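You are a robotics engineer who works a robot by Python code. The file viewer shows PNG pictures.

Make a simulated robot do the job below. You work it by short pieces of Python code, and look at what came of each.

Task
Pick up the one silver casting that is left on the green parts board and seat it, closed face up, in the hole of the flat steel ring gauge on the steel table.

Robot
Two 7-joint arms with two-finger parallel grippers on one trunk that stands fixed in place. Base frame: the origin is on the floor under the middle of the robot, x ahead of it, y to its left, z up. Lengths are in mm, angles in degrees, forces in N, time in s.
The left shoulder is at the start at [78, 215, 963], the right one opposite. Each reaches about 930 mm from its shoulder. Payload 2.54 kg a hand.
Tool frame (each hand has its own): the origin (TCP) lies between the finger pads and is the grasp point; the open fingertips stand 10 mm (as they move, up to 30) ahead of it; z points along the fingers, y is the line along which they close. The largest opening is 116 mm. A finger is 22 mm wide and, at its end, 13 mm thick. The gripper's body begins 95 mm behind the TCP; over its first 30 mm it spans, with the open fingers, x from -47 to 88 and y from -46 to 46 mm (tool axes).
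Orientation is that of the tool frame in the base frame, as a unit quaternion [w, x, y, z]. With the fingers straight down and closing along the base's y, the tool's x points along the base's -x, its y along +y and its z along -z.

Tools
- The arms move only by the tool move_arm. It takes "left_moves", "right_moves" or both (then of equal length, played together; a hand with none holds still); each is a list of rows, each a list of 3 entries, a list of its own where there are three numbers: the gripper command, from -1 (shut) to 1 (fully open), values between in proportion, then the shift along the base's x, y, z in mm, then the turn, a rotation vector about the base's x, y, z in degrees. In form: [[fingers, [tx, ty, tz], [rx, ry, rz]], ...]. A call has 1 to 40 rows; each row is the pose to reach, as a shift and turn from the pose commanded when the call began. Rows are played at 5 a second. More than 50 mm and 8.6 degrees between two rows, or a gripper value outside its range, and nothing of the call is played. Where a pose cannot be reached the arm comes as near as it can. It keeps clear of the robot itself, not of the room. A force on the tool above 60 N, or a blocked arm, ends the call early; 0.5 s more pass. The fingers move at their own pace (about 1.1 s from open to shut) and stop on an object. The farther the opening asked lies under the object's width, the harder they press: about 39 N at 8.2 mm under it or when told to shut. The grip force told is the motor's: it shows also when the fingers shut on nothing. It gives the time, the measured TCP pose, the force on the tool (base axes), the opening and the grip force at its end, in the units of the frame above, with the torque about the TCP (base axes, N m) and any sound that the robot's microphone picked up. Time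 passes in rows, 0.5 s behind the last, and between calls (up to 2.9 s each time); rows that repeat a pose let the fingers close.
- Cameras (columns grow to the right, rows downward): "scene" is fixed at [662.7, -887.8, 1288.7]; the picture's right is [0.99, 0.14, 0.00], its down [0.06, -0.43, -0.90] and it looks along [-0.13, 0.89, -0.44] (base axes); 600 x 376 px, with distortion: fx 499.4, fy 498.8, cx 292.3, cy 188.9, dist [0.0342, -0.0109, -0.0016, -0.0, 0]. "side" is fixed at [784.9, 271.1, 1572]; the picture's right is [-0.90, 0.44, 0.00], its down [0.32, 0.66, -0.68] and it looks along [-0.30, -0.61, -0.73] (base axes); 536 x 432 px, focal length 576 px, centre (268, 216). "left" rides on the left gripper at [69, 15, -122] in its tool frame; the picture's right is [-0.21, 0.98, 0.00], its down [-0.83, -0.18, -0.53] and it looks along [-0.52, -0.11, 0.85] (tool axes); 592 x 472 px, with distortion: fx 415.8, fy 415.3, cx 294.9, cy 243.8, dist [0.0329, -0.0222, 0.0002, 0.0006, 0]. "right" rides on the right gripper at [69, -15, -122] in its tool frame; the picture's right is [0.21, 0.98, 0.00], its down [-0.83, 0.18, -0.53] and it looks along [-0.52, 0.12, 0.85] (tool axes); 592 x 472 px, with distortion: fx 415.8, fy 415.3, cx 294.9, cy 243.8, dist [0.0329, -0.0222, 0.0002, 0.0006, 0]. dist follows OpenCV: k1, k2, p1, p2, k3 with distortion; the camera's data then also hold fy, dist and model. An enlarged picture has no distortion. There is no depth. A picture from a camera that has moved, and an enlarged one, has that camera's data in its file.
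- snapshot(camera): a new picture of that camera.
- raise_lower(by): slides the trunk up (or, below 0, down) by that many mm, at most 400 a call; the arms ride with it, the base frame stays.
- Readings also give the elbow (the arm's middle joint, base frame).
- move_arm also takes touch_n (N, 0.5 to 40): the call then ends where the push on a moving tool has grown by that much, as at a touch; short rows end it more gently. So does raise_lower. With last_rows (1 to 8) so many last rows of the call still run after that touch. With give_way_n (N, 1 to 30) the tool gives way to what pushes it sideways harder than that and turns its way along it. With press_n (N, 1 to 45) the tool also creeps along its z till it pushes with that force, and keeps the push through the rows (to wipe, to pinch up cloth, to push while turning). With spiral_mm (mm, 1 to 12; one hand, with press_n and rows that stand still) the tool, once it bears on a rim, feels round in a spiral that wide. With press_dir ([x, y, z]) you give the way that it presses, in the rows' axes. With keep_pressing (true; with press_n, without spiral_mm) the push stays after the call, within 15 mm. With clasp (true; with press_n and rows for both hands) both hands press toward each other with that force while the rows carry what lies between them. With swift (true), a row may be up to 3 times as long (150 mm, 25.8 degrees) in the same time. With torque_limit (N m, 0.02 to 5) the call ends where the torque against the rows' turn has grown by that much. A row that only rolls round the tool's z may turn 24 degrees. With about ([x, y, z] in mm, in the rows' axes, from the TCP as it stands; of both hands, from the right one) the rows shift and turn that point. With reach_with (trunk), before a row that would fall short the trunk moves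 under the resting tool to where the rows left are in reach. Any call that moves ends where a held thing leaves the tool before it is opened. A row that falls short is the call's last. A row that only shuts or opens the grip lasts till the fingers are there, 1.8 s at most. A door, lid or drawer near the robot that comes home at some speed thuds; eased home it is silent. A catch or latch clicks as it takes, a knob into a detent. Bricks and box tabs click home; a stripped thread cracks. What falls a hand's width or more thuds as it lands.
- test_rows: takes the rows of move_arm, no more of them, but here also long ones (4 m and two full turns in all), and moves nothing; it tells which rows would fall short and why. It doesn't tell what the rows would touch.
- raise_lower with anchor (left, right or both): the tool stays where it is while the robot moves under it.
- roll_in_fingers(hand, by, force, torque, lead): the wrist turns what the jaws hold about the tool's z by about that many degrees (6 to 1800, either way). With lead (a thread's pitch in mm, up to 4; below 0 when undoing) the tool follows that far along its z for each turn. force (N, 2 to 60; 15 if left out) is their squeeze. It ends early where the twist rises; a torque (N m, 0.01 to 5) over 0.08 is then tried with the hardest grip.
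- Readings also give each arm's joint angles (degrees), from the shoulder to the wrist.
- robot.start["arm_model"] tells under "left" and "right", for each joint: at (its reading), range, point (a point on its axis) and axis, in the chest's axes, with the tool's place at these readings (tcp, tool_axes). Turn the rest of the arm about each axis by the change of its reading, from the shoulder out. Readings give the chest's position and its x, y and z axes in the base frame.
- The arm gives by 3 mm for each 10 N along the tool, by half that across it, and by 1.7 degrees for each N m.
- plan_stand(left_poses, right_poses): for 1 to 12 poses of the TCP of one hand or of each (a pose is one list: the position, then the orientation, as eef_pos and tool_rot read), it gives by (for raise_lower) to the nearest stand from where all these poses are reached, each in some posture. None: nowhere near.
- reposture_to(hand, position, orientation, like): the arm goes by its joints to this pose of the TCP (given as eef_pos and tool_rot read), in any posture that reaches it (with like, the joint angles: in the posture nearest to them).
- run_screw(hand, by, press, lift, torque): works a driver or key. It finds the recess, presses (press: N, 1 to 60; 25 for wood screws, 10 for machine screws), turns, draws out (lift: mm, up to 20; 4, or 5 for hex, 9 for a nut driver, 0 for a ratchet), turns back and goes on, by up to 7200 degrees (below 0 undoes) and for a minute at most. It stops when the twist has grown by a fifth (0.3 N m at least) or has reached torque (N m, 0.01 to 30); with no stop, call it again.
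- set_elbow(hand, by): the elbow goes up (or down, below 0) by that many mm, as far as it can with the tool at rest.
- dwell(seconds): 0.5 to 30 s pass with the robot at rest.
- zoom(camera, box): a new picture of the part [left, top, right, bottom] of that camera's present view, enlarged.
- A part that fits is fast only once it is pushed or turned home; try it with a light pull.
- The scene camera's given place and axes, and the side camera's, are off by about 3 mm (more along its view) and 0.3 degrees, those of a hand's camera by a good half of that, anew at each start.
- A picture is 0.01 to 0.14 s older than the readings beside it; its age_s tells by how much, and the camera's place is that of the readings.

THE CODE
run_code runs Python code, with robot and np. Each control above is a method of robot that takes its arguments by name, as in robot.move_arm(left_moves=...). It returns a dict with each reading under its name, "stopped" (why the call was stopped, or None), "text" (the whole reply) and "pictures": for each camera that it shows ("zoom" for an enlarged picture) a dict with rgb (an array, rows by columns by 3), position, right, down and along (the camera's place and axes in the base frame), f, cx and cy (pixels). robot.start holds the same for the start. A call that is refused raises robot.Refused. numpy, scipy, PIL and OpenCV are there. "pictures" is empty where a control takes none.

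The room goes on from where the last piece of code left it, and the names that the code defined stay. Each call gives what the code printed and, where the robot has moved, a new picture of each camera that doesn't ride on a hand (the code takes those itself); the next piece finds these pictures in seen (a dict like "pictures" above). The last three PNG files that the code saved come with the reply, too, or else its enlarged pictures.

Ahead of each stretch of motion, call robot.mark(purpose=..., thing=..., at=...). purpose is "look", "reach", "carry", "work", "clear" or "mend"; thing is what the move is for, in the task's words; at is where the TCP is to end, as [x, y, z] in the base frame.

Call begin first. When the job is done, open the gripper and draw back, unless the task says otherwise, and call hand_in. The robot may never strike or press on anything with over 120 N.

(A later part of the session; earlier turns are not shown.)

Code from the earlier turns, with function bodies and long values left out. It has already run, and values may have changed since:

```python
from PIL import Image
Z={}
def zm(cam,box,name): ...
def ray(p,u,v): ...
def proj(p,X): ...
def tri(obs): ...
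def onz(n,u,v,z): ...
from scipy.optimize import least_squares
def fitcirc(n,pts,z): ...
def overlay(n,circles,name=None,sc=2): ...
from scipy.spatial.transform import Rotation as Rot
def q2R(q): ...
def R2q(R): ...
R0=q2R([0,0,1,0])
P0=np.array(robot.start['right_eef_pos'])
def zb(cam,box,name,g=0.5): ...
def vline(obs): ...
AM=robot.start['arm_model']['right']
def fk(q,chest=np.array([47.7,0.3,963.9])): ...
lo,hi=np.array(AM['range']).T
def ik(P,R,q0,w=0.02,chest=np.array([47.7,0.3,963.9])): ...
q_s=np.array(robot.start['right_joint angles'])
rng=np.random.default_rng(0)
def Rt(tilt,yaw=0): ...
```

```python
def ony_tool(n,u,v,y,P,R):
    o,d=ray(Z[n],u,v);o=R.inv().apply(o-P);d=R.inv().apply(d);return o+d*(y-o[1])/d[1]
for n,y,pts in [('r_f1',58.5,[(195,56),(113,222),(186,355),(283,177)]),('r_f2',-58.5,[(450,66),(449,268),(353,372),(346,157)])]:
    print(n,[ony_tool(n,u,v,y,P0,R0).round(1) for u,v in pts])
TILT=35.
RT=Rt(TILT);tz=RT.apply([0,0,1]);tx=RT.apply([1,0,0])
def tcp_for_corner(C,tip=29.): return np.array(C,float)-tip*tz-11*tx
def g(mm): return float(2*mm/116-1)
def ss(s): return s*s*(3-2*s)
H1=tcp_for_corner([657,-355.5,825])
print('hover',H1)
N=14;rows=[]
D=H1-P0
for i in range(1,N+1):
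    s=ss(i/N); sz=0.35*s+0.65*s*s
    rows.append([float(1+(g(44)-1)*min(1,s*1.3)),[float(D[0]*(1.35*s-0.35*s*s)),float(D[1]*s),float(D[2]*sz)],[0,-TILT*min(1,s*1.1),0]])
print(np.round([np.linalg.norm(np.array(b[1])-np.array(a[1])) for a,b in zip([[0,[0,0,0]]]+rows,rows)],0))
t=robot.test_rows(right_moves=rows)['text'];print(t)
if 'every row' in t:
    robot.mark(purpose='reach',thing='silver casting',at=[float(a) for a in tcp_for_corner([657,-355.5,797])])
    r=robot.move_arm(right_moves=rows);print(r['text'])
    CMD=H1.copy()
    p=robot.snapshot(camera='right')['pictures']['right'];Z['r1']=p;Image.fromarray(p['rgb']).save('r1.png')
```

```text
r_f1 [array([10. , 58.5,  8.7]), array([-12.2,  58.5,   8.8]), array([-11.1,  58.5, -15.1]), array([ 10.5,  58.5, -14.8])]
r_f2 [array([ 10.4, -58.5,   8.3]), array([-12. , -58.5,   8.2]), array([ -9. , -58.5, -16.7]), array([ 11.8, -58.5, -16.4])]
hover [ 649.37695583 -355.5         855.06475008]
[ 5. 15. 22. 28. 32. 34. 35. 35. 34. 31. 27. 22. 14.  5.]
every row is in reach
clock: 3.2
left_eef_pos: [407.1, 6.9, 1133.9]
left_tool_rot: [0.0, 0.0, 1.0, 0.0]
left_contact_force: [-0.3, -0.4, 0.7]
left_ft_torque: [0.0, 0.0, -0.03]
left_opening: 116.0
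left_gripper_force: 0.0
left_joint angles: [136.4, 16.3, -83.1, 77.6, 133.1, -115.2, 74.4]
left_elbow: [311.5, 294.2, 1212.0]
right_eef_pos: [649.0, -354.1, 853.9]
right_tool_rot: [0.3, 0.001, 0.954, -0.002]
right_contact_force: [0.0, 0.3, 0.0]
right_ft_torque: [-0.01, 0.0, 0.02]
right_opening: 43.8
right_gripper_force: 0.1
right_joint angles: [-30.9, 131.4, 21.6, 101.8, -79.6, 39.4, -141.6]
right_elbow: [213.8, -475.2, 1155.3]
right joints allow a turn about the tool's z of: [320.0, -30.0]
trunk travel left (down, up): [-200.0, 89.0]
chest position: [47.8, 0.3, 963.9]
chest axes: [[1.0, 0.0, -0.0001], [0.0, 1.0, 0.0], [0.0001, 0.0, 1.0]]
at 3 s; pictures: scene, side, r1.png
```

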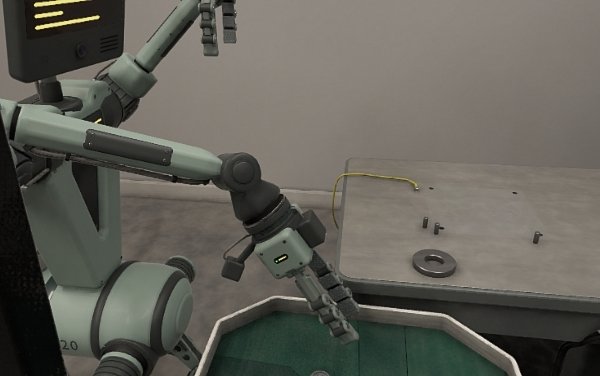

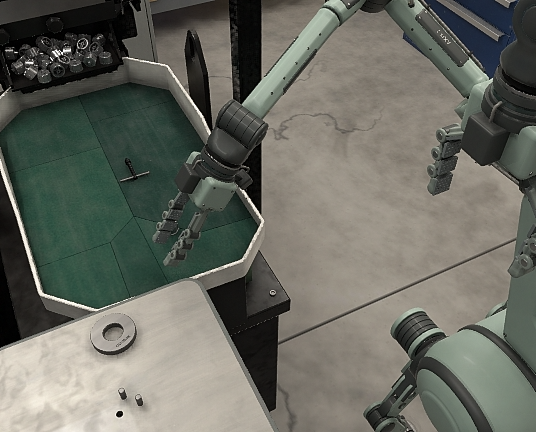

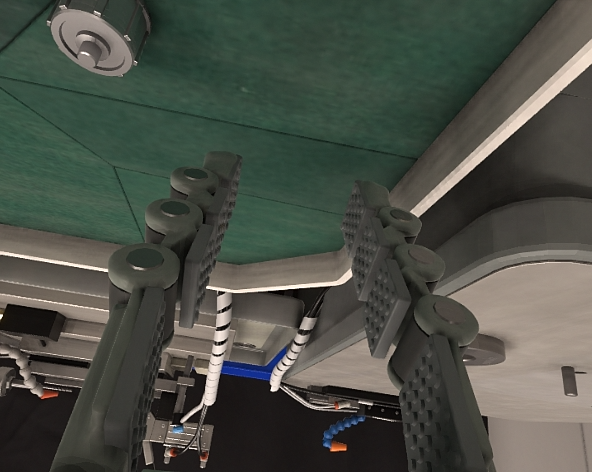

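```python
Z['scene1']=seen['scene'];Z['side1']=seen['side']
print({a:b for a,b in Z['r1'].items() if a!='rgb'})
print('pin top on z=814.7 from hand',onz('r1',86,60,814.7))
zm('right',[30,0,170,100],'r1_cast')
zm('scene',[280,316,380,376],'sc1_cast')
zm('side',[130,170,250,290],'sd1_cast')
```

```text
{'position': array([ 522.9, -368.3,  916. ]), 'right': array([-0.1752,  0.9766, -0.1252]), 'down': array([0.3749, 0.1838, 0.9087]), 'along': array([ 0.9104,  0.1123, -0.3984]), 'f': 415.8, 'cx': 294.9, 'cy': 243.8, 'fy': 415.3, 'dist': array([ 0.0329, -0.0222,  0.0002,  0.0006,  0.    ]), 'model': 'radial', 'age_s': 0.025}
pin top on z=814.7 from hand [ 637.81050714 -430.99754803  814.7       ]
r1_cast (476, 592, 3) {'position': array([ 522.7, -368.3,  916.2]), 'right': array([-0.1752,  0.9766, -0.1252]), 'down': array([0.3744, 0.1838, 0.9089]), 'along': array([ 0.9106,  0.1123, -0.3979]), 'f': 1776.8, 'cx': 1121.1, 'cy': 1039.2, 'age_s': 0.031}
sc1_cast (377, 600, 3) {'position': array([ 662.7, -887.8, 1288.7]), 'right': array([0.9896, 0.1438, 0.    ]), 'down': array([ 0.063 , -0.4338, -0.8988]), 'along': array([-0.1292,  0.8895, -0.4383]), 'f': 3003.3, 'cx': 73.9, 'cy': -755.7, 'age_s': 0.02}
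sd1_cast (432, 536, 3) {'position': array([ 784.9,  271.1, 1572. ]), 'right': array([-0.8964,  0.4432,  0.    ]), 'down': array([ 0.3239,  0.6552, -0.6825]), 'along': array([-0.3025, -0.6118, -0.7309]), 'f': 2073.5, 'cx': 548.8, 'cy': 165.6, 'age_s': 0.044}
at 3 s; pictures: r1_cast.png, sc1_cast.png, sd1_cast.png
```

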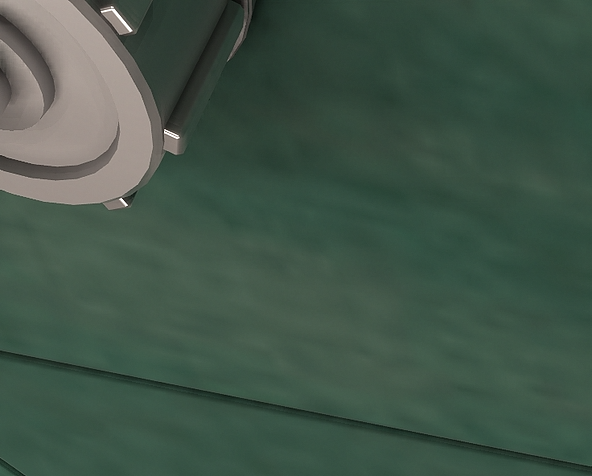

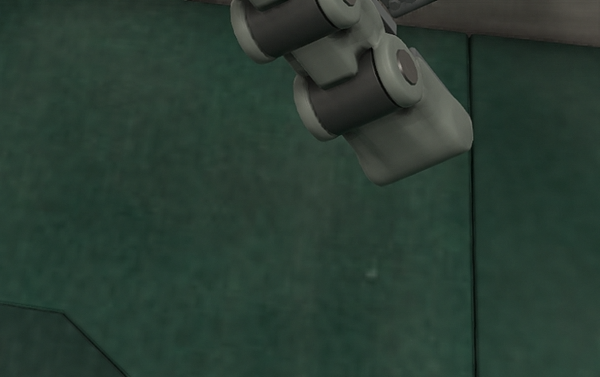

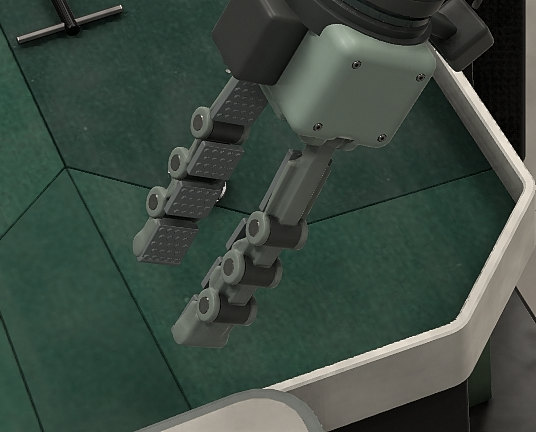

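```python
def snap(c,name,save=True):
    r=robot.snapshot(camera=c);p=r['pictures'][c];Z[name]=p
    if save: Image.fromarray(p['rgb']).save(name+'.png')
    return r
r=snap('right','r2');print(r['text'])
snap('side','side2');snap('scene','scene2')
```

```text
taken
at 3 s; pictures: r2.png, side2.png, scene2.png
```

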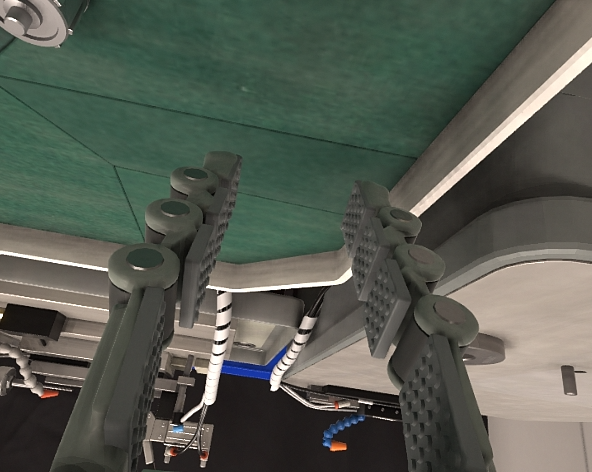

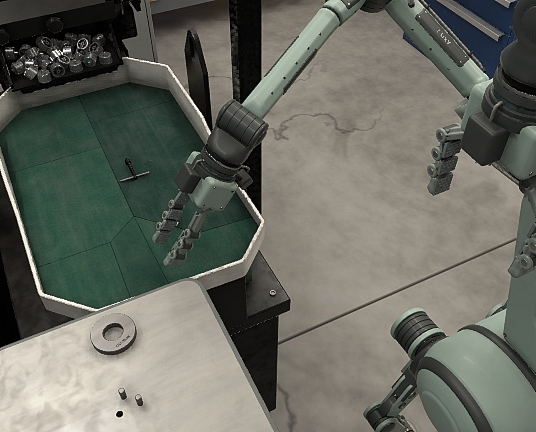

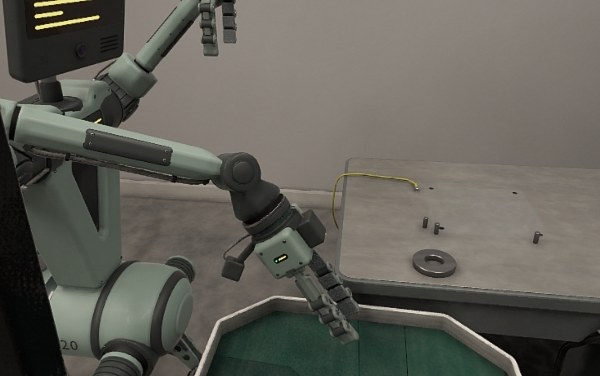

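```python
zm('right',[0,0,100,80],'r2_cast')
r=robot.dwell(seconds=1.0);print(r['text'])
zm('right',[0,0,100,80],'r3_cast')
print(np.abs(Z['r2_cast']['rgb'].astype(float)-Z['r3_cast']['rgb']).mean())
P1=np.array(r['right_eef_pos']);R1=q2R(r['right_tool_rot'])
zm('right',[180,130,420,290],'r3_f')
```

```text
r2_cast (476, 592, 3) {'position': array([ 522.7, -368.3,  916.2]), 'right': array([-0.1752,  0.9766, -0.1252]), 'down': array([0.3744, 0.1838, 0.9089]), 'along': array([ 0.9106,  0.1123, -0.3979]), 'f': 2490.2, 'cx': 1747.8, 'cy': 1447.3, 'age_s': 0.031}
clock: 4.4
left_eef_pos: [407.0, 6.9, 1133.9]
left_tool_rot: [0.0, 0.0, 1.0, 0.0]
left_contact_force: [0.1, -0.2, 0.5]
left_mean force: [-0.17, -0.14, -0.09]
left_ft_torque: [0.01, 0.03, -0.01]
left_opening: 116.0
left_gripper_force: 0.0
left_joint angles: [136.4, 16.3, -83.1, 77.6, 133.1, -115.2, 74.4]
left_elbow: [311.5, 294.2, 1212.0]
right_eef_pos: [648.6, -354.3, 854.3]
right_tool_rot: [0.3, 0.001, 0.954, -0.002]
right_contact_force: [-0.1, 0.2, 0.2]
right_mean force: [0.05, -0.02, -0.2]
right_ft_torque: [-0.02, 0.02, -0.01]
right_opening: 43.8
right_gripper_force: 0.0
right_joint angles: [-30.8, 131.3, 21.6, 101.8, -79.6, 39.4, -141.6]
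right_elbow: [212.4, -471.4, 1154.9]
trunk travel left (down, up): [-200.0, 89.0]
chest position: [47.7, 0.3, 963.9]
chest axes: [[1.0, 0.0, 0.0], [0.0, 1.0, 0.0], [0.0, 0.0, 1.0]]
r3_cast (476, 592, 3) {'position': array([ 522.6, -368.5,  916.2]), 'right': array([-0.175 ,  0.9766, -0.1251]), 'down': array([0.3746, 0.1836, 0.9089]), 'along': array([ 0.9106,  0.1122, -0.398 ]), 'f': 2490.2, 'cx': 1747.8, 'cy': 1447.3, 'age_s': 0.027}
14.388750094632448
r3_f (476, 592, 3) {'position': array([ 522.6, -368.5,  916.2]), 'right': array([-0.175 ,  0.9766, -0.1251]), 'down': array([0.3746, 0.1836, 0.9089]), 'along': array([ 0.9106,  0.1122, -0.398 ]), 'f': 1028.8, 'cx': 283.5, 'cy': 321.5, 'age_s': 0.027}
at 4 s; pictures: scene, side, r2_cast.png, r3_cast.png, r3_f.png
```

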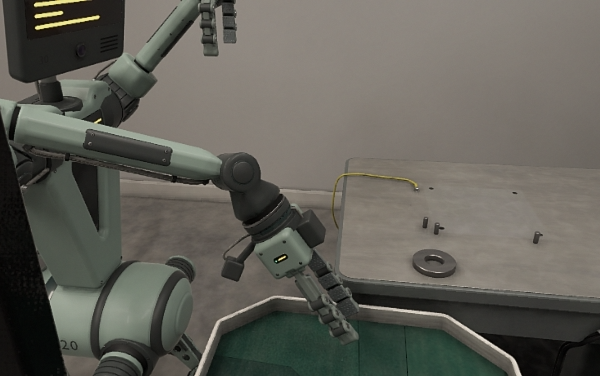

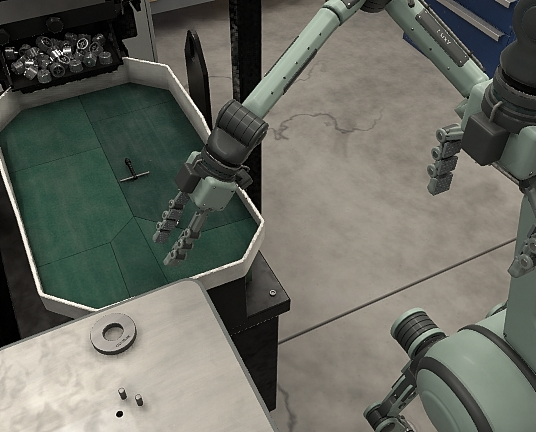

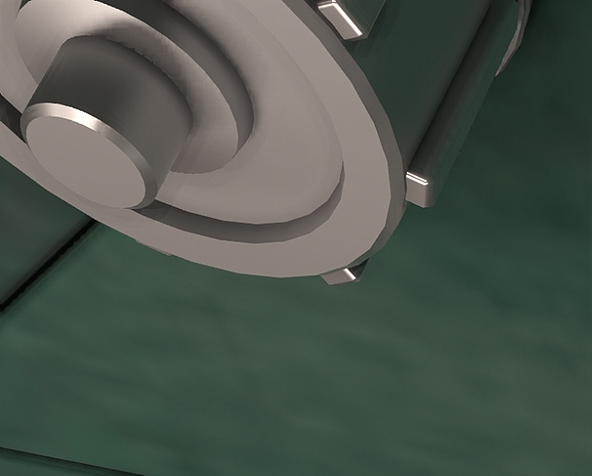

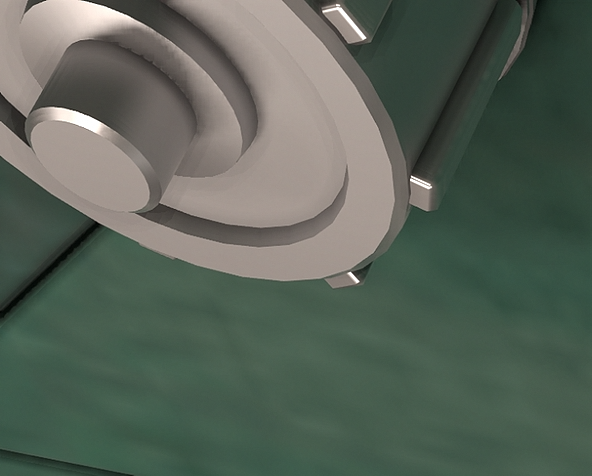

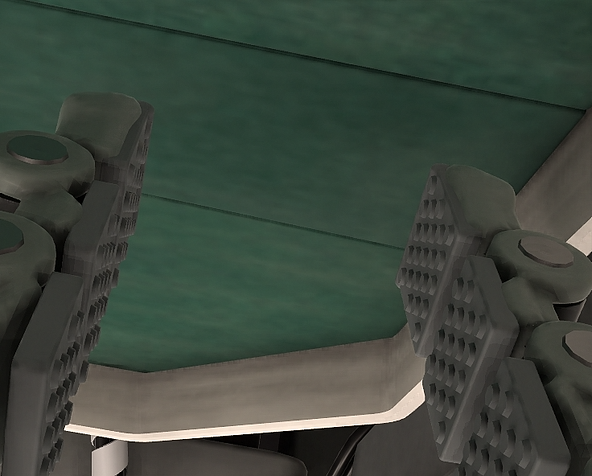

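```python
print('pin top',onz('r3_cast',90,166,814.7))
print('rim',fitcirc('r3_cast',[(300,10),(360,82),(400,155),(409,205),(385,252),(320,280),(260,277),(180,257),(60,203),(5,166)],808.0))
print('fingers',ony_tool('r3_f',433,167,22.4,P1,R1).round(1),ony_tool('r3_f',397,283,22.4,P1,R1).round(1),ony_tool('r3_f',154,105,-22.4,P1,R1).round(1),ony_tool('r3_f',136,228,-22.4,P1,R1).round(1))
zm('right',[205,60,285,124],'r3_speck')
zm('right',[74,134,154,198],'r3_junc')
zm('side',[85,205,145,265],'sd_junc')
print('speck',tri([('r_cast',70,127),('r1',245,89)]),tri([('r_cast',70,127),('sc_cast',276,342)]))
```

```text
pin top [ 630.84313215 -450.54542288  814.7       ]
rim (array([ 630.92, -450.79,   13.1 ]), array([-0.26, -0.14,  0.2 ,  0.36,  0.13, -0.06, -0.29, -0.34,  0.13,  0.27]))
fingers [ 9.4 22.4 26.4] [-11.6  22.4  25.6] [  4.8 -22.4  39.9] [-21.9 -22.4  46.7]
r3_speck (476, 592, 3) {'position': array([ 522.6, -368.5,  916.2]), 'right': array([-0.175 ,  0.9766, -0.1251]), 'down': array([0.3746, 0.1836, 0.9089]), 'along': array([ 0.9106,  0.1122, -0.398 ]), 'f': 3085.2, 'cx': 665.1, 'cy': 1360.7, 'age_s': 0.027}
r3_junc (476, 592, 3) {'position': array([ 522.6, -368.5,  916.2]), 'right': array([-0.175 ,  0.9766, -0.1251]), 'down': array([0.3746, 0.1836, 0.9089]), 'along': array([ 0.9106,  0.1122, -0.398 ]), 'f': 3097.1, 'cx': 1635.4, 'cy': 815.2, 'age_s': 0.027}
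sd_junc (432, 536, 3) {'position': array([ 784.9,  271.1, 1572. ]), 'right': array([-0.8964,  0.4432,  0.    ]), 'down': array([ 0.3239,  0.6552, -0.6825]), 'along': array([-0.3025, -0.6118, -0.7309]), 'f': 4147.1, 'cx': 1369.6, 'cy': 79.2, 'age_s': 0.039}
speck (array([ 660.07441316, -380.93665154,  791.12441759]), [array([0., 0., 0.]), array([-0., -0., -0.])]) (array([ 657.49816894, -382.29922304,  791.20364905]), [array([-1.3, -1.3, -1.2]), array([1.3, 1.3, 1.2])])
at 4 s; pictures: r3_speck.png, r3_junc.png, sd_junc.png
```

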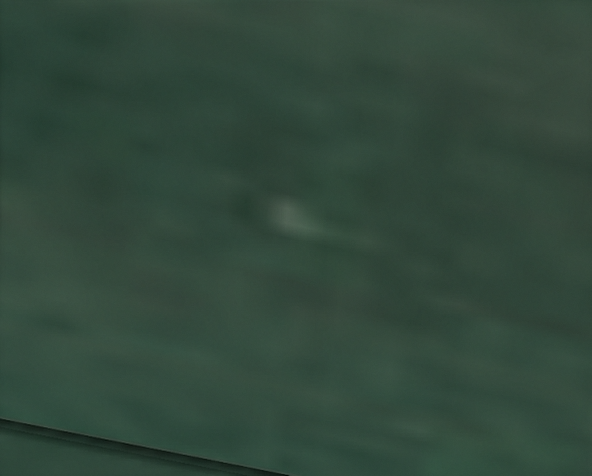

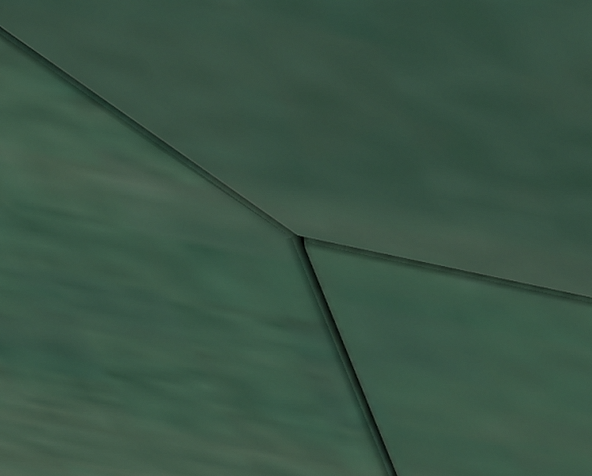

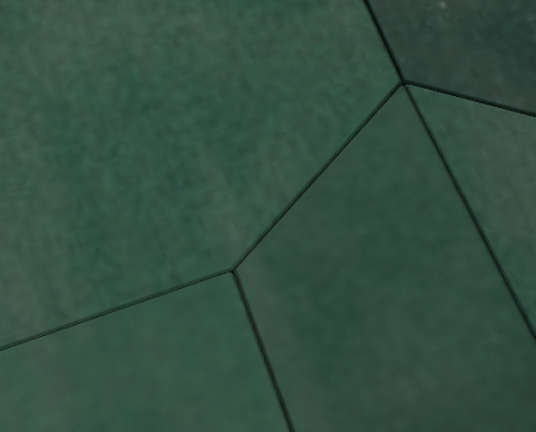

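```python
zb('side',[140,205,210,275],'sd3_f',0.6)
zb('scene',[310,285,380,350],'sc3_f',0.6)
zb('right',[190,140,400,270],'r3_f2',0.5)
```

```text
sd3_f (432, 536, 3) {'position': array([ 784.9,  271.1, 1572. ]), 'right': array([-0.8964,  0.4432,  0.    ]), 'down': array([ 0.3239,  0.6552, -0.6825]), 'along': array([-0.3025, -0.6118, -0.7309]), 'f': 3554.6, 'cx': 841.9, 'cy': 67.9, 'age_s': 0.039}
sc3_f (377, 600, 3) {'position': array([ 662.7, -887.8, 1288.7]), 'right': array([0.9896, 0.1438, 0.    ]), 'down': array([ 0.063 , -0.4338, -0.8988]), 'along': array([-0.1292,  0.8895, -0.4383]), 'f': 2898.6, 'cx': -5.5, 'cy': -557.9, 'age_s': 0.049}
r3_f2 (476, 592, 3) {'position': array([ 522.6, -368.5,  916.2]), 'right': array([-0.175 ,  0.9766, -0.1251]), 'down': array([0.3746, 0.1836, 0.9089]), 'along': array([ 0.9106,  0.1122, -0.398 ]), 'f': 1174.8, 'cx': 295.7, 'cy': 347.5, 'age_s': 0.027}
at 4 s; pictures: sd3_f.png, sc3_f.png, r3_f2.png
```

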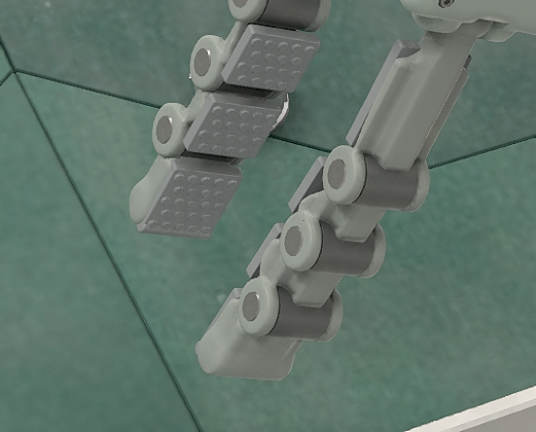

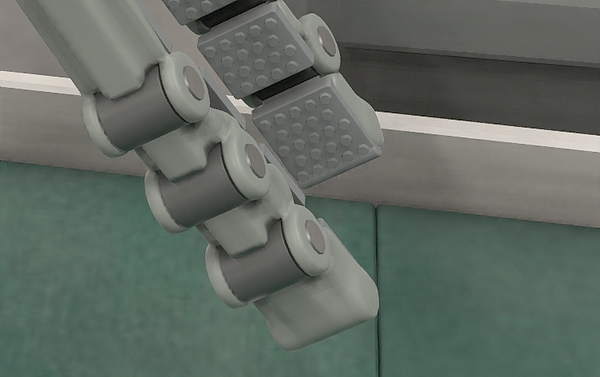

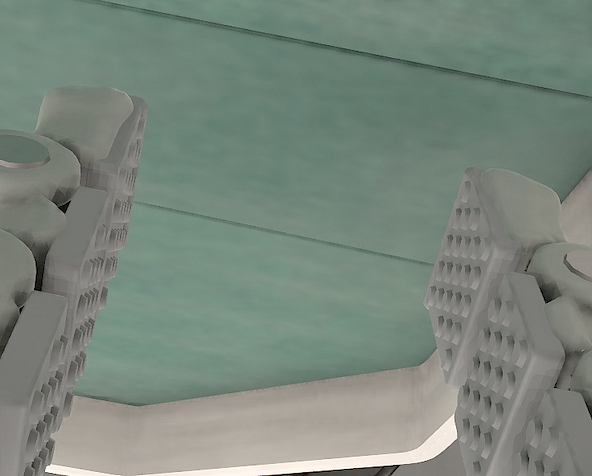

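```python
Z['right0']=Z['right0'];
def camof(n):
    if n.startswith('sc'): return 0
    if n.startswith('sd') or n.startswith('side'): return 1
    if n.startswith('l'): return 3
    return 2
def corr(n,e):
    p=dict(Z[n]);k=camof(n);v=e[6*k:6*k+6]
    B=np.c_[p['right'],p['down'],p['along']]
    U,_,Vt=np.linalg.svd(B);B=U@Vt
    B2=B@Rot.from_rotvec(v[3:],degrees=True).as_matrix()
    p['position']=np.array(p['position'])+B@v[:3];p['right'],p['down'],p['along']=B2.T
    return p
PTS={'speck':[('r_cast',70,127),('r3_speck',288,215),('sc_cast',276,342),('sc1_cast',372,272)],
'jA':[('r3_junc',300,237),('sd_junc',233,270)],
'pin':[('sc_cast',298,135),('sd_cast',265.5,166),('r_cast',299.5,347)],
'ring':[('sc_ring',296.5,172.5),('sd_ring',253,203.5),('r_ring',289,294),('l_ring',283,268)]}
FING=[('sd3_f',1,-1,-1,0,138,233),('sd3_f',1,1,-1,0,210,238),('sd3_f',1,-1,-1,1,177,169),('sd3_f',1,1,-1,1,241,175),
('sc3_f',1,1,1,0,301,190),('sc3_f',1,-1,1,0,382,153),('sc3_f',1,-1,1,1,330,83),('sc3_f',1,1,1,1,252,122),
('r3_f2',1,1,1,0,467,168),('r3_f2',1,-1,1,0,424,303),('r3_f2',1,-1,1,1,447,382),('r3_f2',1,1,1,1,494,244),('r3_f2',1,1,-1,0,148,99),('r3_f2',1,-1,-1,0,126,243),
('r_f1',0,1,1,0,195,56),('r_f1',0,-1,1,0,113,222),('r_f1',0,-1,1,1,186,355),('r_f1',0,1,1,1,283,177),
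('r_f2',0,1,-1,0,450,66),('r_f2',0,-1,-1,0,449,268),('r_f2',0,-1,-1,1,353,372),('r_f2',0,1,-1,1,346,157)]
POSE={0:(P0,R0),1:(P1,R1)}
def BA():
    keys=list(PTS);X0=np.concatenate([tri(PTS[k])[0] for k in keys])
    def res(x,show=False):
        e=x[:24];hw,L,y0,z0,y1,z1=x[24:30];X=x[30:].reshape(-1,3);out=[]
        for k,Xk in zip(keys,X):
            for n,u,v in PTS[k]:
                o,d=ray(corr(n,e),u,v);w=Xk-o;rr=w-d*(w@d);out+=list(rr/0.4)
                if show: print(k,n,rr.round(2))
        for n,ps,sx,sy,b,u,v in FING:
            P,R=POSE[ps];yy,zz=((y0,z0),(y1,z1))[ps]
            Xk=P+R.apply([sx*hw,sy*yy,zz-b*L]);o,d=ray(corr(n,e),u,v);w=Xk-o;rr=w-d*(w@d);out+=list(rr/0.5)
            if show: print(n,rr.round(2))
        sig=np.array([2.5,2.5,4,.25,.25,.25]*2+[1.3,1.3,2,.15,.15,.15]*2)
        return np.r_[out,e/sig]
    r=least_squares(res,np.r_[np.zeros(24),11,24,58.5,9,22.4,28,X0]);res(r.x,True)
    print('cams',r.x[:24].reshape(4,6).round(2));print('finger',r.x[24:30].round(2))
    for k,Xk in zip(keys,r.x[30:].reshape(-1,3)): print(k,Xk.round(2))
    return r.x[:24]
E=BA()
def onzc(n,u,v,z):
    o,d=ray(corr(n,E),u,v);return o+d*(z-o[2])/d[2]
```

```text
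speck r_cast [ 0.07 -0.08  0.07]
speck r3_speck [-0.01  0.12 -0.02]
speck sc_cast [0.05 0.18 0.18]
speck sc1_cast [-0.12 -0.23 -0.23]
jA r3_junc [-0.    0.01 -0.01]
jA sd_junc [ 0.   -0.01  0.01]
pin sc_cast [0.14 0.05 0.05]
pin sd_cast [ 0.02 -0.12  0.1 ]
pin r_cast [-0.16  0.08 -0.15]
ring sc_ring [ 0.04 -0.01 -0.  ]
ring sd_ring [-0.05  0.02 -0.01]
ring r_ring [ 0.06 -0.01  0.08]
ring l_ring [-0.05  0.01 -0.07]
sd3_f [-0.33 -0.35  0.36]
sd3_f [ 0.63 -0.12  0.  ]
sd3_f [ 0.39 -0.16  0.08]
sd3_f [-0.7   0.79 -0.57]
sc3_f [0.36 0.27 0.31]
sc3_f [-0.18 -0.14 -0.18]
sc3_f [-0.08 -0.27 -0.35]
sc3_f [-0.3   0.2   0.26]
r3_f2 [-0.17  0.04 -0.23]
r3_f2 [-0.14 -0.01 -0.28]
r3_f2 [ 0.5  -0.63  0.76]
r3_f2 [-0.05 -0.34 -0.26]
r3_f2 [-0.01 -0.44  0.03]
r3_f2 [-0.03 -0.62  0.01]
r_f1 [-0.08  0.43  0.2 ]
r_f1 [-0.4   0.56  0.07]
r_f1 [-0.09 -0.11 -0.14]
r_f1 [0.01 0.01 0.01]
r_f2 [-0.02 -0.18  0.05]
r_f2 [-0.57 -0.29 -0.25]
r_f2 [0.56 0.75 0.11]
r_f2 [ 0.37  0.61 -0.05]
cams [[-0.54 -1.36  0.92  0.21 -0.01  0.04]
 [ 1.02 -0.79  1.3   0.13  0.13  0.1 ]
 [ 0.05 -1.28 -0.46  0.09  0.02 -0.04]
 [-0.06 -0.86  0.65  0.13  0.    0.03]]
finger [11.01 23.   59.56 10.49 22.56 28.63]
speck [ 655.03 -381.35  793.71]
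jA [ 737.28 -449.57  793.95]
pin [ 656.6  -355.26  817.73]
ring [ 783.98 -223.01  859.73]
at 4 s; pictures: none, as the robot has not moved
```

```python
def fitc(n,pts,z):
    P=np.array([onzc(n,u,v,z) for u,v in pts])[:,:2]
    f=lambda q:np.hypot(*(P-q[:2]).T)-q[2]
    r=least_squares(f,[*P.mean(0),10]);return np.round(r.x,2),np.round(r.fun,2)
print('pin top',onzc('r3_cast',90,166,817.7))
print('rim',fitc('r3_cast',[(300,10),(360,82),(400,155),(409,205),(385,252),(320,280),(260,277),(180,257),(60,203),(5,166)],811.5))
print('old top',tri([('sc_cast',297.5,161),('sd_cast',271,187),('r_cast',302,301)])[0], onzc('r_cast',302,301,811.7),onzc('sd_cast',271,187,811.7),onzc('sc_cast',297.5,161,811.7))
print('T key',onzc('side0',148,174,797),onzc('side0',120,181,797),onzc('side0',128,158,797))
CA=onzc('r3_cast',90,166,817.7)
H2=tcp_for_corner([CA[0]-4-8,CA[1],822],28.6)
G=tcp_for_corner([CA[0]-4,CA[1],799],29.6)
print(H2,G)
rows=[[g(44),[float(a) for a in (t-CMD)],[0,0,0]] for t in (H2,G,G+[0,0,40],tcp_for_corner([720,-300,885]),tcp_for_corner([780,-223,880]),tcp_for_corner([780,-223,861]))]
print(robot.test_rows(right_moves=rows)['text'])
q,e=ik(G,RT,np.array(r['right_joint angles']));print(q.round(0),fk(q)[2].round(0))
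```

```text
pin top [ 625.45911287 -447.52765282  817.7       ]
rim (array([ 625.28, -447.58,   12.55]), array([-0.26, -0.13,  0.19,  0.35,  0.13, -0.06, -0.28, -0.33,  0.12,  0.26]))
old top [ 659.7827546  -355.65902507  808.50619238] [ 656.51987089 -355.44730845  811.7       ] [ 656.34407858 -355.10141026  811.7       ] [ 656.63529032 -355.38237676  811.7       ]
T key [ 620.87587461 -587.74739618  797.        ] [ 676.28790942 -592.80448947  797.        ] [ 642.07597269 -651.82463759  797.        ]
[ 606.06549928 -447.52765282  851.73708927] [ 613.49192284 -447.52765282  829.55624131]
every row is in reach
[ -23.  117.   13.  102.  -82.   41. -155.] [[  78. -150.  964.]
 [  78. -215.  964.]
 [  96. -308. 1008.]
 [ 158. -525. 1106.]
 [ 266. -512. 1084.]
 [ 479. -447. 1022.]
 [ 510. -447.  977.]]
at 4 s; pictures: scene, side
```

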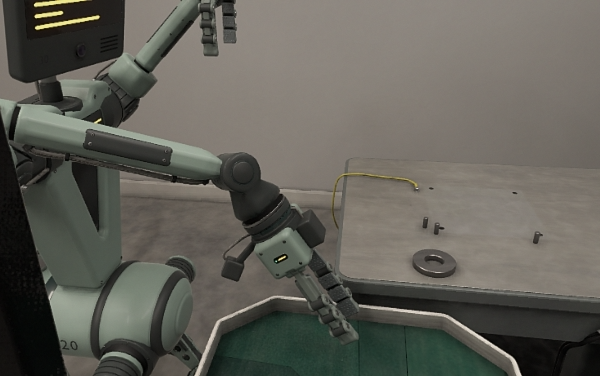

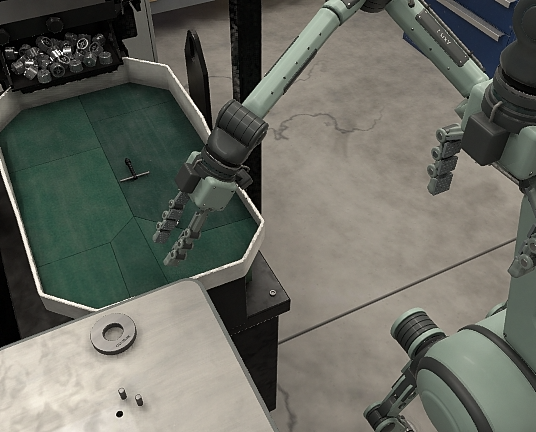

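```python
def path(way,n,grip,rot=None):
    """rows through absolute TCP waypoints (Bezier), eased"""
    W=[CMD.copy()]+[np.array(w,float) for w in way];rows=[]
    for i in range(1,n+1):
        s=ss(i/n);Q=W
        while len(Q)>1: Q=[(1-s)*a+s*b for a,b in zip(Q,Q[1:])]
        rows.append([float(grip),[float(a) for a in Q[0]-CMD],[0.,0.,0.]])
    return rows
H2=tcp_for_corner([CA[0]-13,CA[1],822],28.6)
robot.mark(purpose='reach',thing='silver casting',at=[float(a) for a in G])
r=robot.move_arm(right_moves=path([[H2[0]+2,H2[1]+10,860],H2],7,g(44)));CMD=H2.copy()
def brief(r):
    print('stopped',r['stopped'],'t',r['clock']);print('\n'.join(l for l in r['text'].split('\n') if not l.startswith(('left','chest axes'))))
brief(r);print('cmd',CMD)
snap('right','r4')
```

```text
stopped None t 6.2
clock: 6.2
right_eef_pos: [605.0, -447.3, 850.9]
right_tool_rot: [0.3, 0.0, 0.954, 0.0]
right_contact_force: [-1.0, -0.1, -0.9]
right_ft_torque: [0.03, 0.01, -0.02]
right_opening: 43.8
right_gripper_force: 0.0
right_joint angles: [-18.1, 115.8, 12.5, 102.4, -80.9, 45.3, -156.2]
right_elbow: [143.6, -530.2, 1107.4]
right joints allow a turn about the tool's z of: [360.0, -10.0]
trunk travel left (down, up): [-200.0, 89.0]
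chest position: [47.7, 0.2, 963.9]
cmd [ 605.06549928 -447.52765282  851.73708927]
at 6 s; pictures: scene, side, r4.png
```

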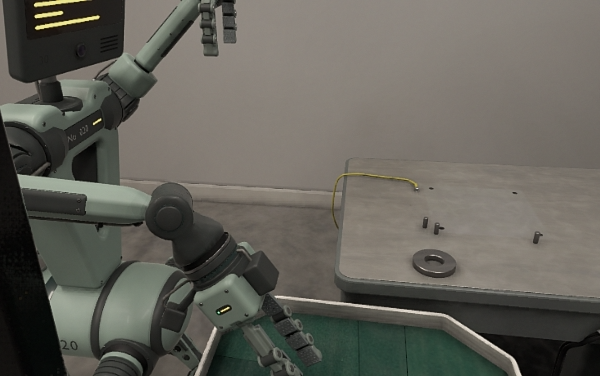

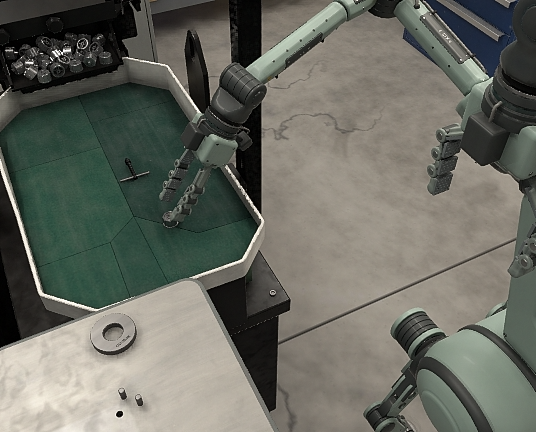

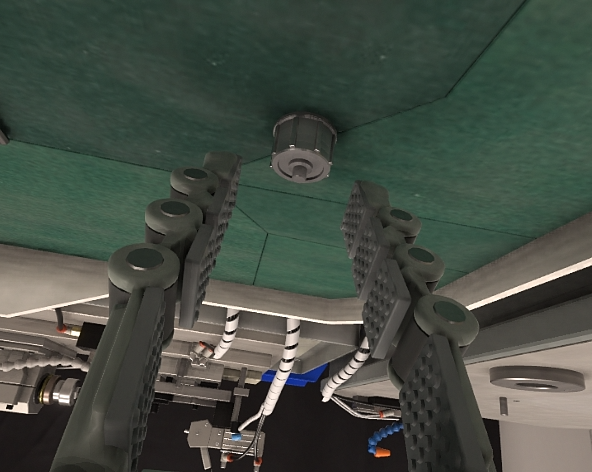

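```python
zb('right',[255,105,355,190],'r4_cast',0.6)
zb('side',[150,190,210,240],'sd4_cast',0.6)
zb('right',[480,350,592,410],'r4_ring',0.6)
```

```text
r4_cast (476, 592, 3) {'position': array([ 478.5, -463.1,  913.2]), 'right': array([-0.1757,  0.9769, -0.1212]), 'down': array([0.3732, 0.18  , 0.9102]), 'along': array([ 0.911 ,  0.1147, -0.3962]), 'f': 2337.1, 'cx': 239.4, 'cy': 778.6, 'age_s': 0.022}
sd4_cast (432, 536, 3) {'position': array([ 784.9,  271.1, 1572. ]), 'right': array([-0.8964,  0.4432,  0.    ]), 'down': array([ 0.3239,  0.6552, -0.6825]), 'along': array([-0.3025, -0.6118, -0.7309]), 'f': 4976.5, 'cx': 1028.3, 'cy': 224.6, 'age_s': 0.034}
r4_ring (476, 592, 3) {'position': array([ 478.5, -463.1,  913.2]), 'right': array([-0.1757,  0.9769, -0.1212]), 'down': array([0.3732, 0.18  , 0.9102]), 'along': array([ 0.911 ,  0.1147, -0.3962]), 'f': 2237.2, 'cx': -986.1, 'cy': -487.9, 'age_s': 0.022}
at 6 s; pictures: r4_cast.png, sd4_cast.png, r4_ring.png
```

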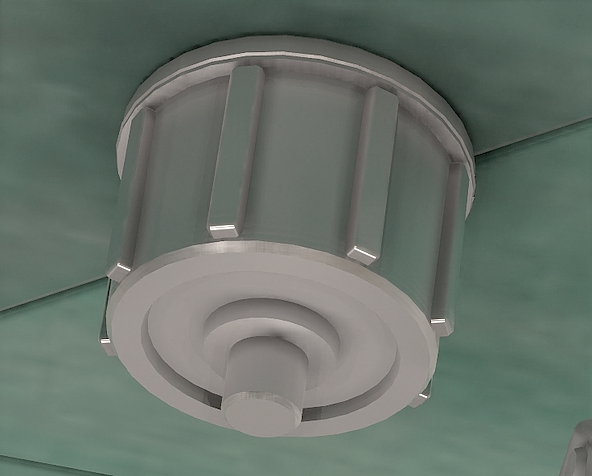

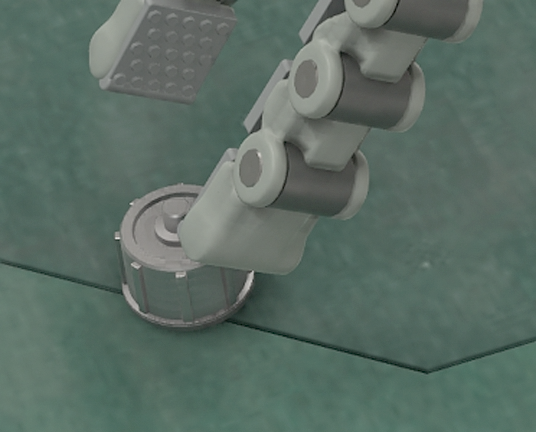

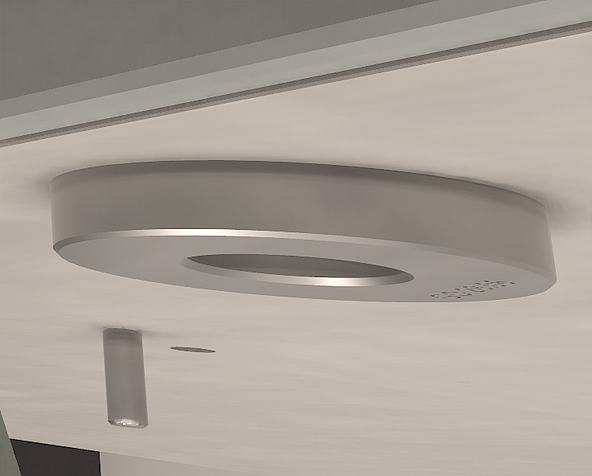

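```python
r=robot.test_rows(right_moves=[[g(44),[0,0,0],[0,0,0]]])
print({a:b for a,b in Z['r4_cast'].items() if a!='rgb'})
p=Z['r4_cast']
# tool pose belonging to this picture, from the camera's given pose
def toolpose(p):
    Bc=np.c_[Z['right0']['right'],Z['right0']['down'],Z['right0']['along']]
    Bt=R0.inv().as_matrix()@Bc
    B=np.c_[p['right'],p['down'],p['along']]
    R=Rot.from_matrix(B@np.linalg.inv(Bt));off=R0.inv().apply(Z['right0']['position']-P0)
    return np.array(p['position'])-R.apply(off),R
POSE[2]=toolpose(p);print(POSE[2][0],R2q(POSE[2][1]))
PTS['pin2']=[('r3_cast',90,166),('r4_cast',262,418),('sd4_cast',175,207)]
PTS['ring']=PTS['ring'][:4]+[('r4_ring',299,270)]
PTS['jC']=[('sd4_cast',428,373),('r4',447,96)]
FING+= [('sd4_cast',2,-1,-1,0,104,88),('sd4_cast',2,1,-1,0,194,104)]
def BA():
    keys=list(PTS);X0=np.concatenate([tri(PTS[k])[0] for k in keys])
    def res(x,show=False):
        e=x[:24];hw,L,y0,z0,y1,z1=x[24:30];X=x[30:].reshape(-1,3);out=[]
        for k,Xk in zip(keys,X):
            for n,u,v in PTS[k]:
                o,d=ray(corr(n,e),u,v);w=Xk-o;rr=w-d*(w@d);out+=list(rr/0.4)
                if show: print(k,n,rr.round(2))
        for n,ps,sx,sy,b,u,v in FING:
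            P,R=POSE[ps];yy,zz=((y0,z0),(y1,z1))[min(ps,1)]
            Xk=P+R.apply([sx*hw,sy*yy,zz-b*L]);o,d=ray(corr(n,e),u,v);w=Xk-o;rr=w-d*(w@d);out+=list(rr/0.5)
            if show and ps>1: print(n,rr.round(2))
        sig=np.array([2.5,2.5,4,.25,.25,.25]*2+[1.3,1.3,2,.15,.15,.15]*2)
        return np.r_[out,e/sig]
    r=least_squares(res,np.r_[np.zeros(24),11,24,58.5,9,22.4,28,X0]);res(r.x,True)
    print('cams',r.x[:24].reshape(4,6).round(2));print('finger',r.x[24:30].round(2))
    XX={}
    for k,Xk in zip(keys,r.x[30:].reshape(-1,3)): print(k,Xk.round(2));XX[k]=Xk
    return r.x[:24],XX
E,XX=BA()
zp=XX['pin2'][2]
for u,v in [(119,271),(224,233),(364,256),(442,326),(420,399),(108,346)]:
    w=onzc('r4_cast',u,v,zp-6.8)-XX['pin2'];print('rib',round(np.hypot(w[0],w[1]),1),round(np.degrees(np.arctan2(w[1],w[0])),1))
cs=[(XX['pin2'],3,(255,0,0)),(XX['pin2']-[0,0,6],12.5,(255,255,0)),(XX['pin2']-[0,0,24],14,(0,255,255)),(XX['pin2']-[0,0,22],14,(255,0,255))]
for n in ['r4_cast','sd4_cast']:
    Z[n+'c']=corr(n,E);overlay(n+'c',cs)
```

```text
{'position': array([ 478.5, -463.1,  913.2]), 'right': array([-0.1757,  0.9769, -0.1212]), 'down': array([0.3732, 0.18  , 0.9102]), 'along': array([ 0.911 ,  0.1147, -0.3962]), 'f': 2337.1, 'cx': 239.4, 'cy': 778.6, 'age_s': 0.022}
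[ 605.14709018 -447.98692983  852.09803884] [0.2994762111634314, 0.0005547801119329558, 0.9541035303353169, -0.0003802208676925992]
speck r_cast [ 0.09 -0.12  0.08]
speck r3_speck [-0.07  0.12 -0.09]
speck sc_cast [0.07 0.21 0.21]
speck sc1_cast [-0.1 -0.2 -0.2]
jA r3_junc [ 0.01 -0.07  0.07]
jA sd_junc [-0.01  0.07 -0.07]
pin sc_cast [0.11 0.07 0.08]
pin sd_cast [-0.01 -0.03  0.03]
pin r_cast [-0.1  -0.04 -0.11]
ring sc_ring [ 0.05 -0.01 -0.01]
ring sd_ring [-0.02 -0.12  0.09]
ring r_ring [-0.03  0.22  0.08]
ring l_ring [-0.06  0.01 -0.07]
ring r4_ring [ 0.06 -0.1  -0.09]
pin2 r3_cast [0.06 0.03 0.04]
pin2 r4_cast [-0.11  0.11 -0.16]
pin2 sd4_cast [ 0.05 -0.14  0.12]
jC sd4_cast [-0.1   0.09 -0.05]
jC r4 [ 0.1  -0.09  0.05]
sd4_cast [ 0.28 -0.41  0.35]
sd4_cast [ 0.44 -0.57  0.47]
cams [[-0.6  -1.39  1.83  0.21 -0.02  0.03]
 [ 2.38 -0.07 -0.99  0.26  0.07 -0.15]
 [ 0.1  -1.13 -0.04  0.09  0.   -0.12]
 [ 0.   -0.94  0.76  0.14  0.01  0.03]]
finger [10.98 23.   59.26 10.17 22.47 28.12]
speck [ 654.77 -381.29  794.25]
jA [ 737.47 -449.49  794.33]
pin [ 656.29 -355.29  818.28]
ring [ 783.58 -222.63  859.76]
pin2 [ 624.81 -446.56  818.95]
jC [ 588.22 -400.92  794.5 ]
rib 13.2 -109.4
rib 12.9 -152.8
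rib 12.9 161.6
rib 12.9 117.7
rib 12.9 72.3
rib 13.2 -65.5
at 6 s; pictures: scene, side, r4_castc_ov.png, sd4_castc_ov.png
```

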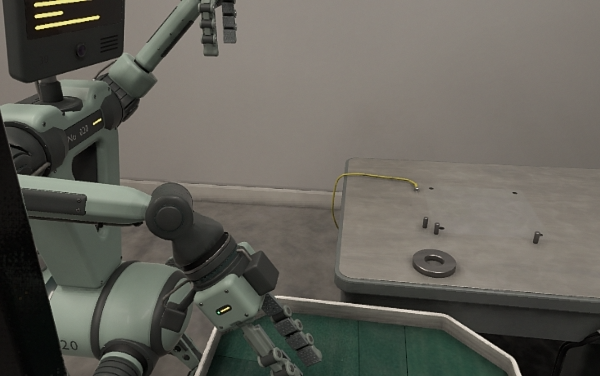

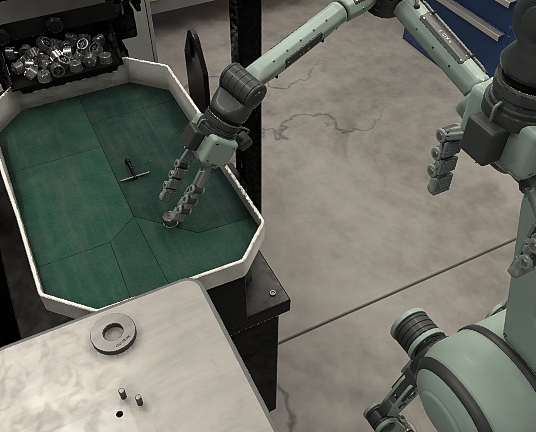

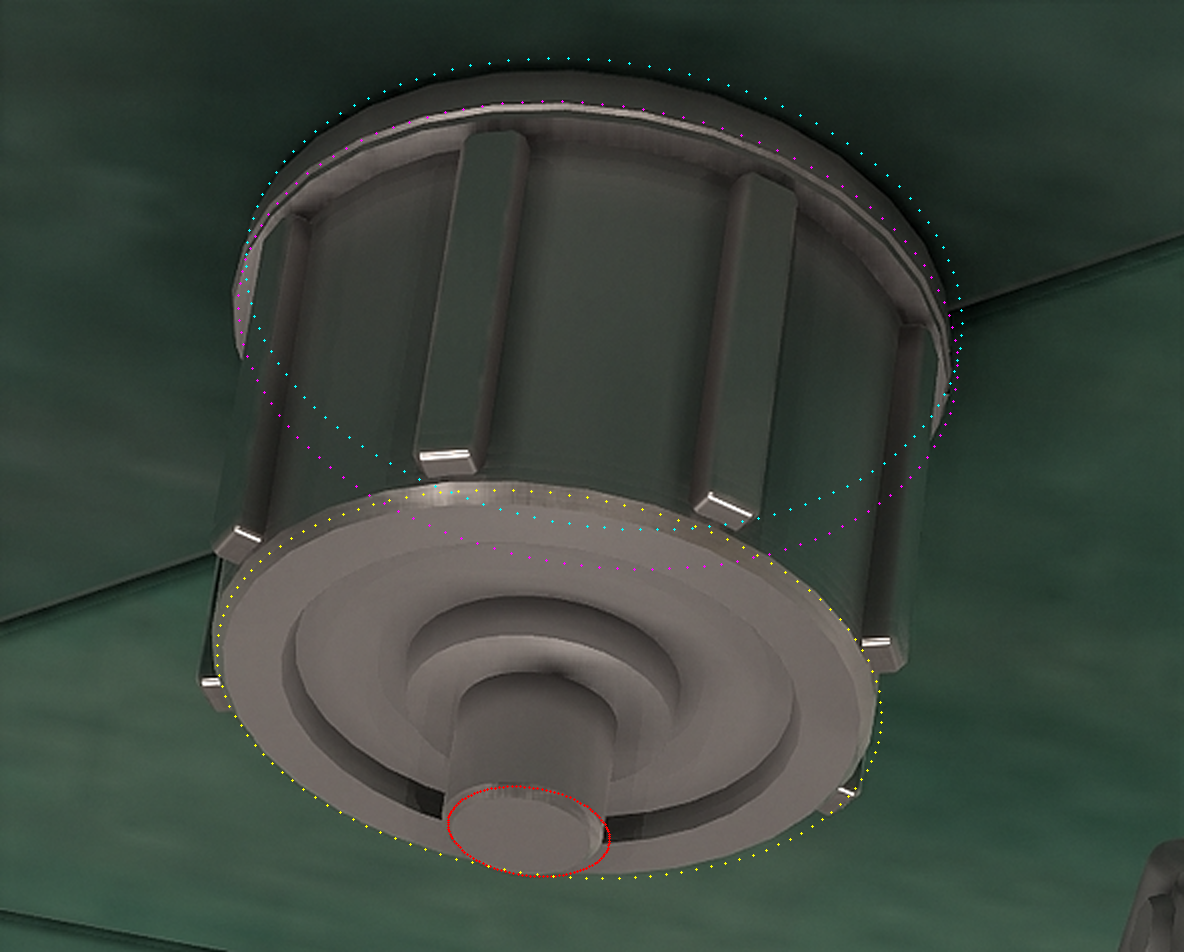

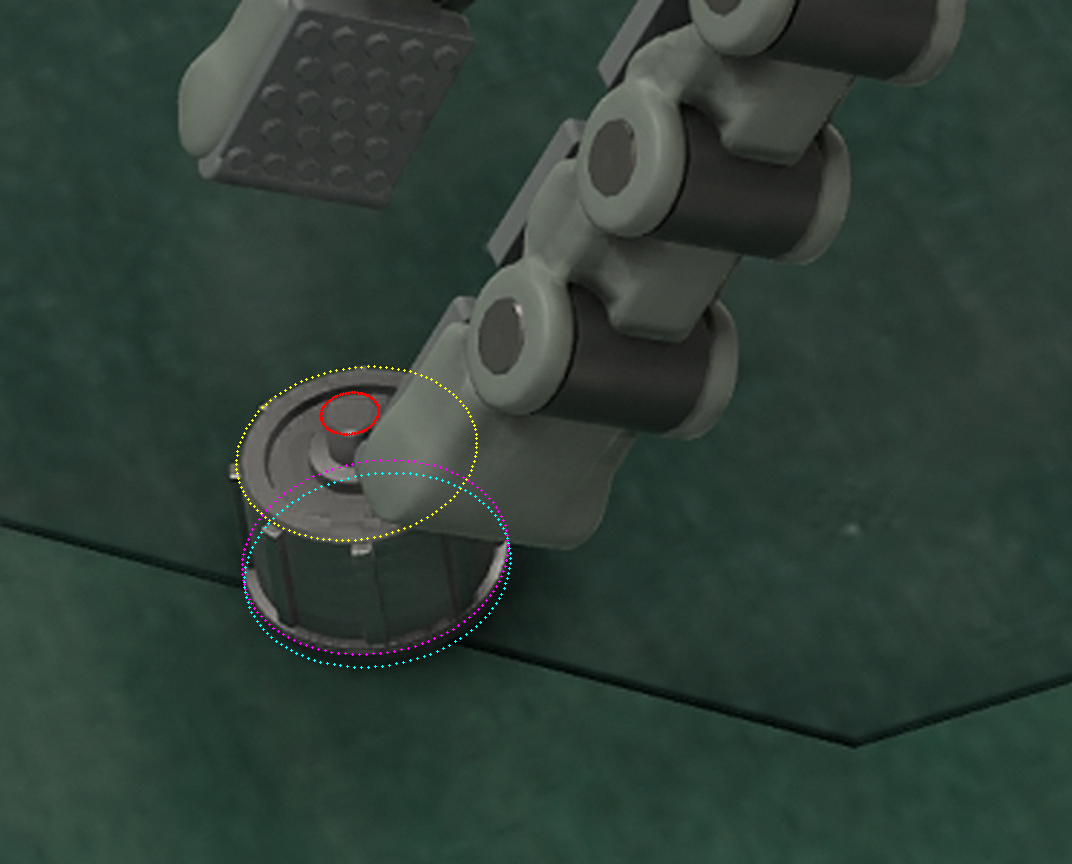

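```python
G=tcp_for_corner([622.3,-446.5,801.0],29.5)
print(G)
robot.mark(purpose='reach',thing='silver casting',at=[float(a) for a in G])
r=robot.move_arm(right_moves=path([[G[0],G[1],G[2]+10],G],5,g(42)));CMD=G.copy()
brief(r)
zb('right',[200,130,400,290],'r5_cast',0.6)
zb('side',[145,195,205,245],'sd5_cast',0.6)
```

```text
[ 614.39016761 -446.5         831.47432611]
stopped None t 7.6
clock: 7.6
right_eef_pos: [614.4, -445.6, 832.7]
right_tool_rot: [0.3, 0.001, 0.954, 0.0]
right_contact_force: [-0.4, -0.8, 0.2]
right_ft_torque: [0.02, 0.03, -0.04]
right_opening: 41.6
right_gripper_force: 0.2
right_joint angles: [-22.7, 117.2, 13.6, 101.5, -81.5, 42.1, -155.0]
right_elbow: [158.5, -524.2, 1110.3]
right joints allow a turn about the tool's z of: [360.0, -10.0]
trunk travel left (down, up): [-200.0, 89.0]
chest position: [47.7, 0.3, 963.9]
r5_cast (476, 592, 3) {'position': array([ 487.7, -460. ,  892.2]), 'right': array([-0.1763,  0.9766, -0.1232]), 'down': array([0.3731, 0.1821, 0.9097]), 'along': array([ 0.9109,  0.1144, -0.3964]), 'f': 1233.3, 'cx': 280.9, 'cy': 338.1, 'age_s': 0.032}
sd5_cast (432, 536, 3) {'position': array([ 784.9,  271.1, 1572. ]), 'right': array([-0.8964,  0.4432,  0.    ]), 'down': array([ 0.3239,  0.6552, -0.6825]), 'along': array([-0.3025, -0.6118, -0.7309]), 'f': 4976.5, 'cx': 1071.5, 'cy': 181.4, 'age_s': 0.044}
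at 8 s; pictures: scene, side, r5_cast.png, sd5_cast.png
```

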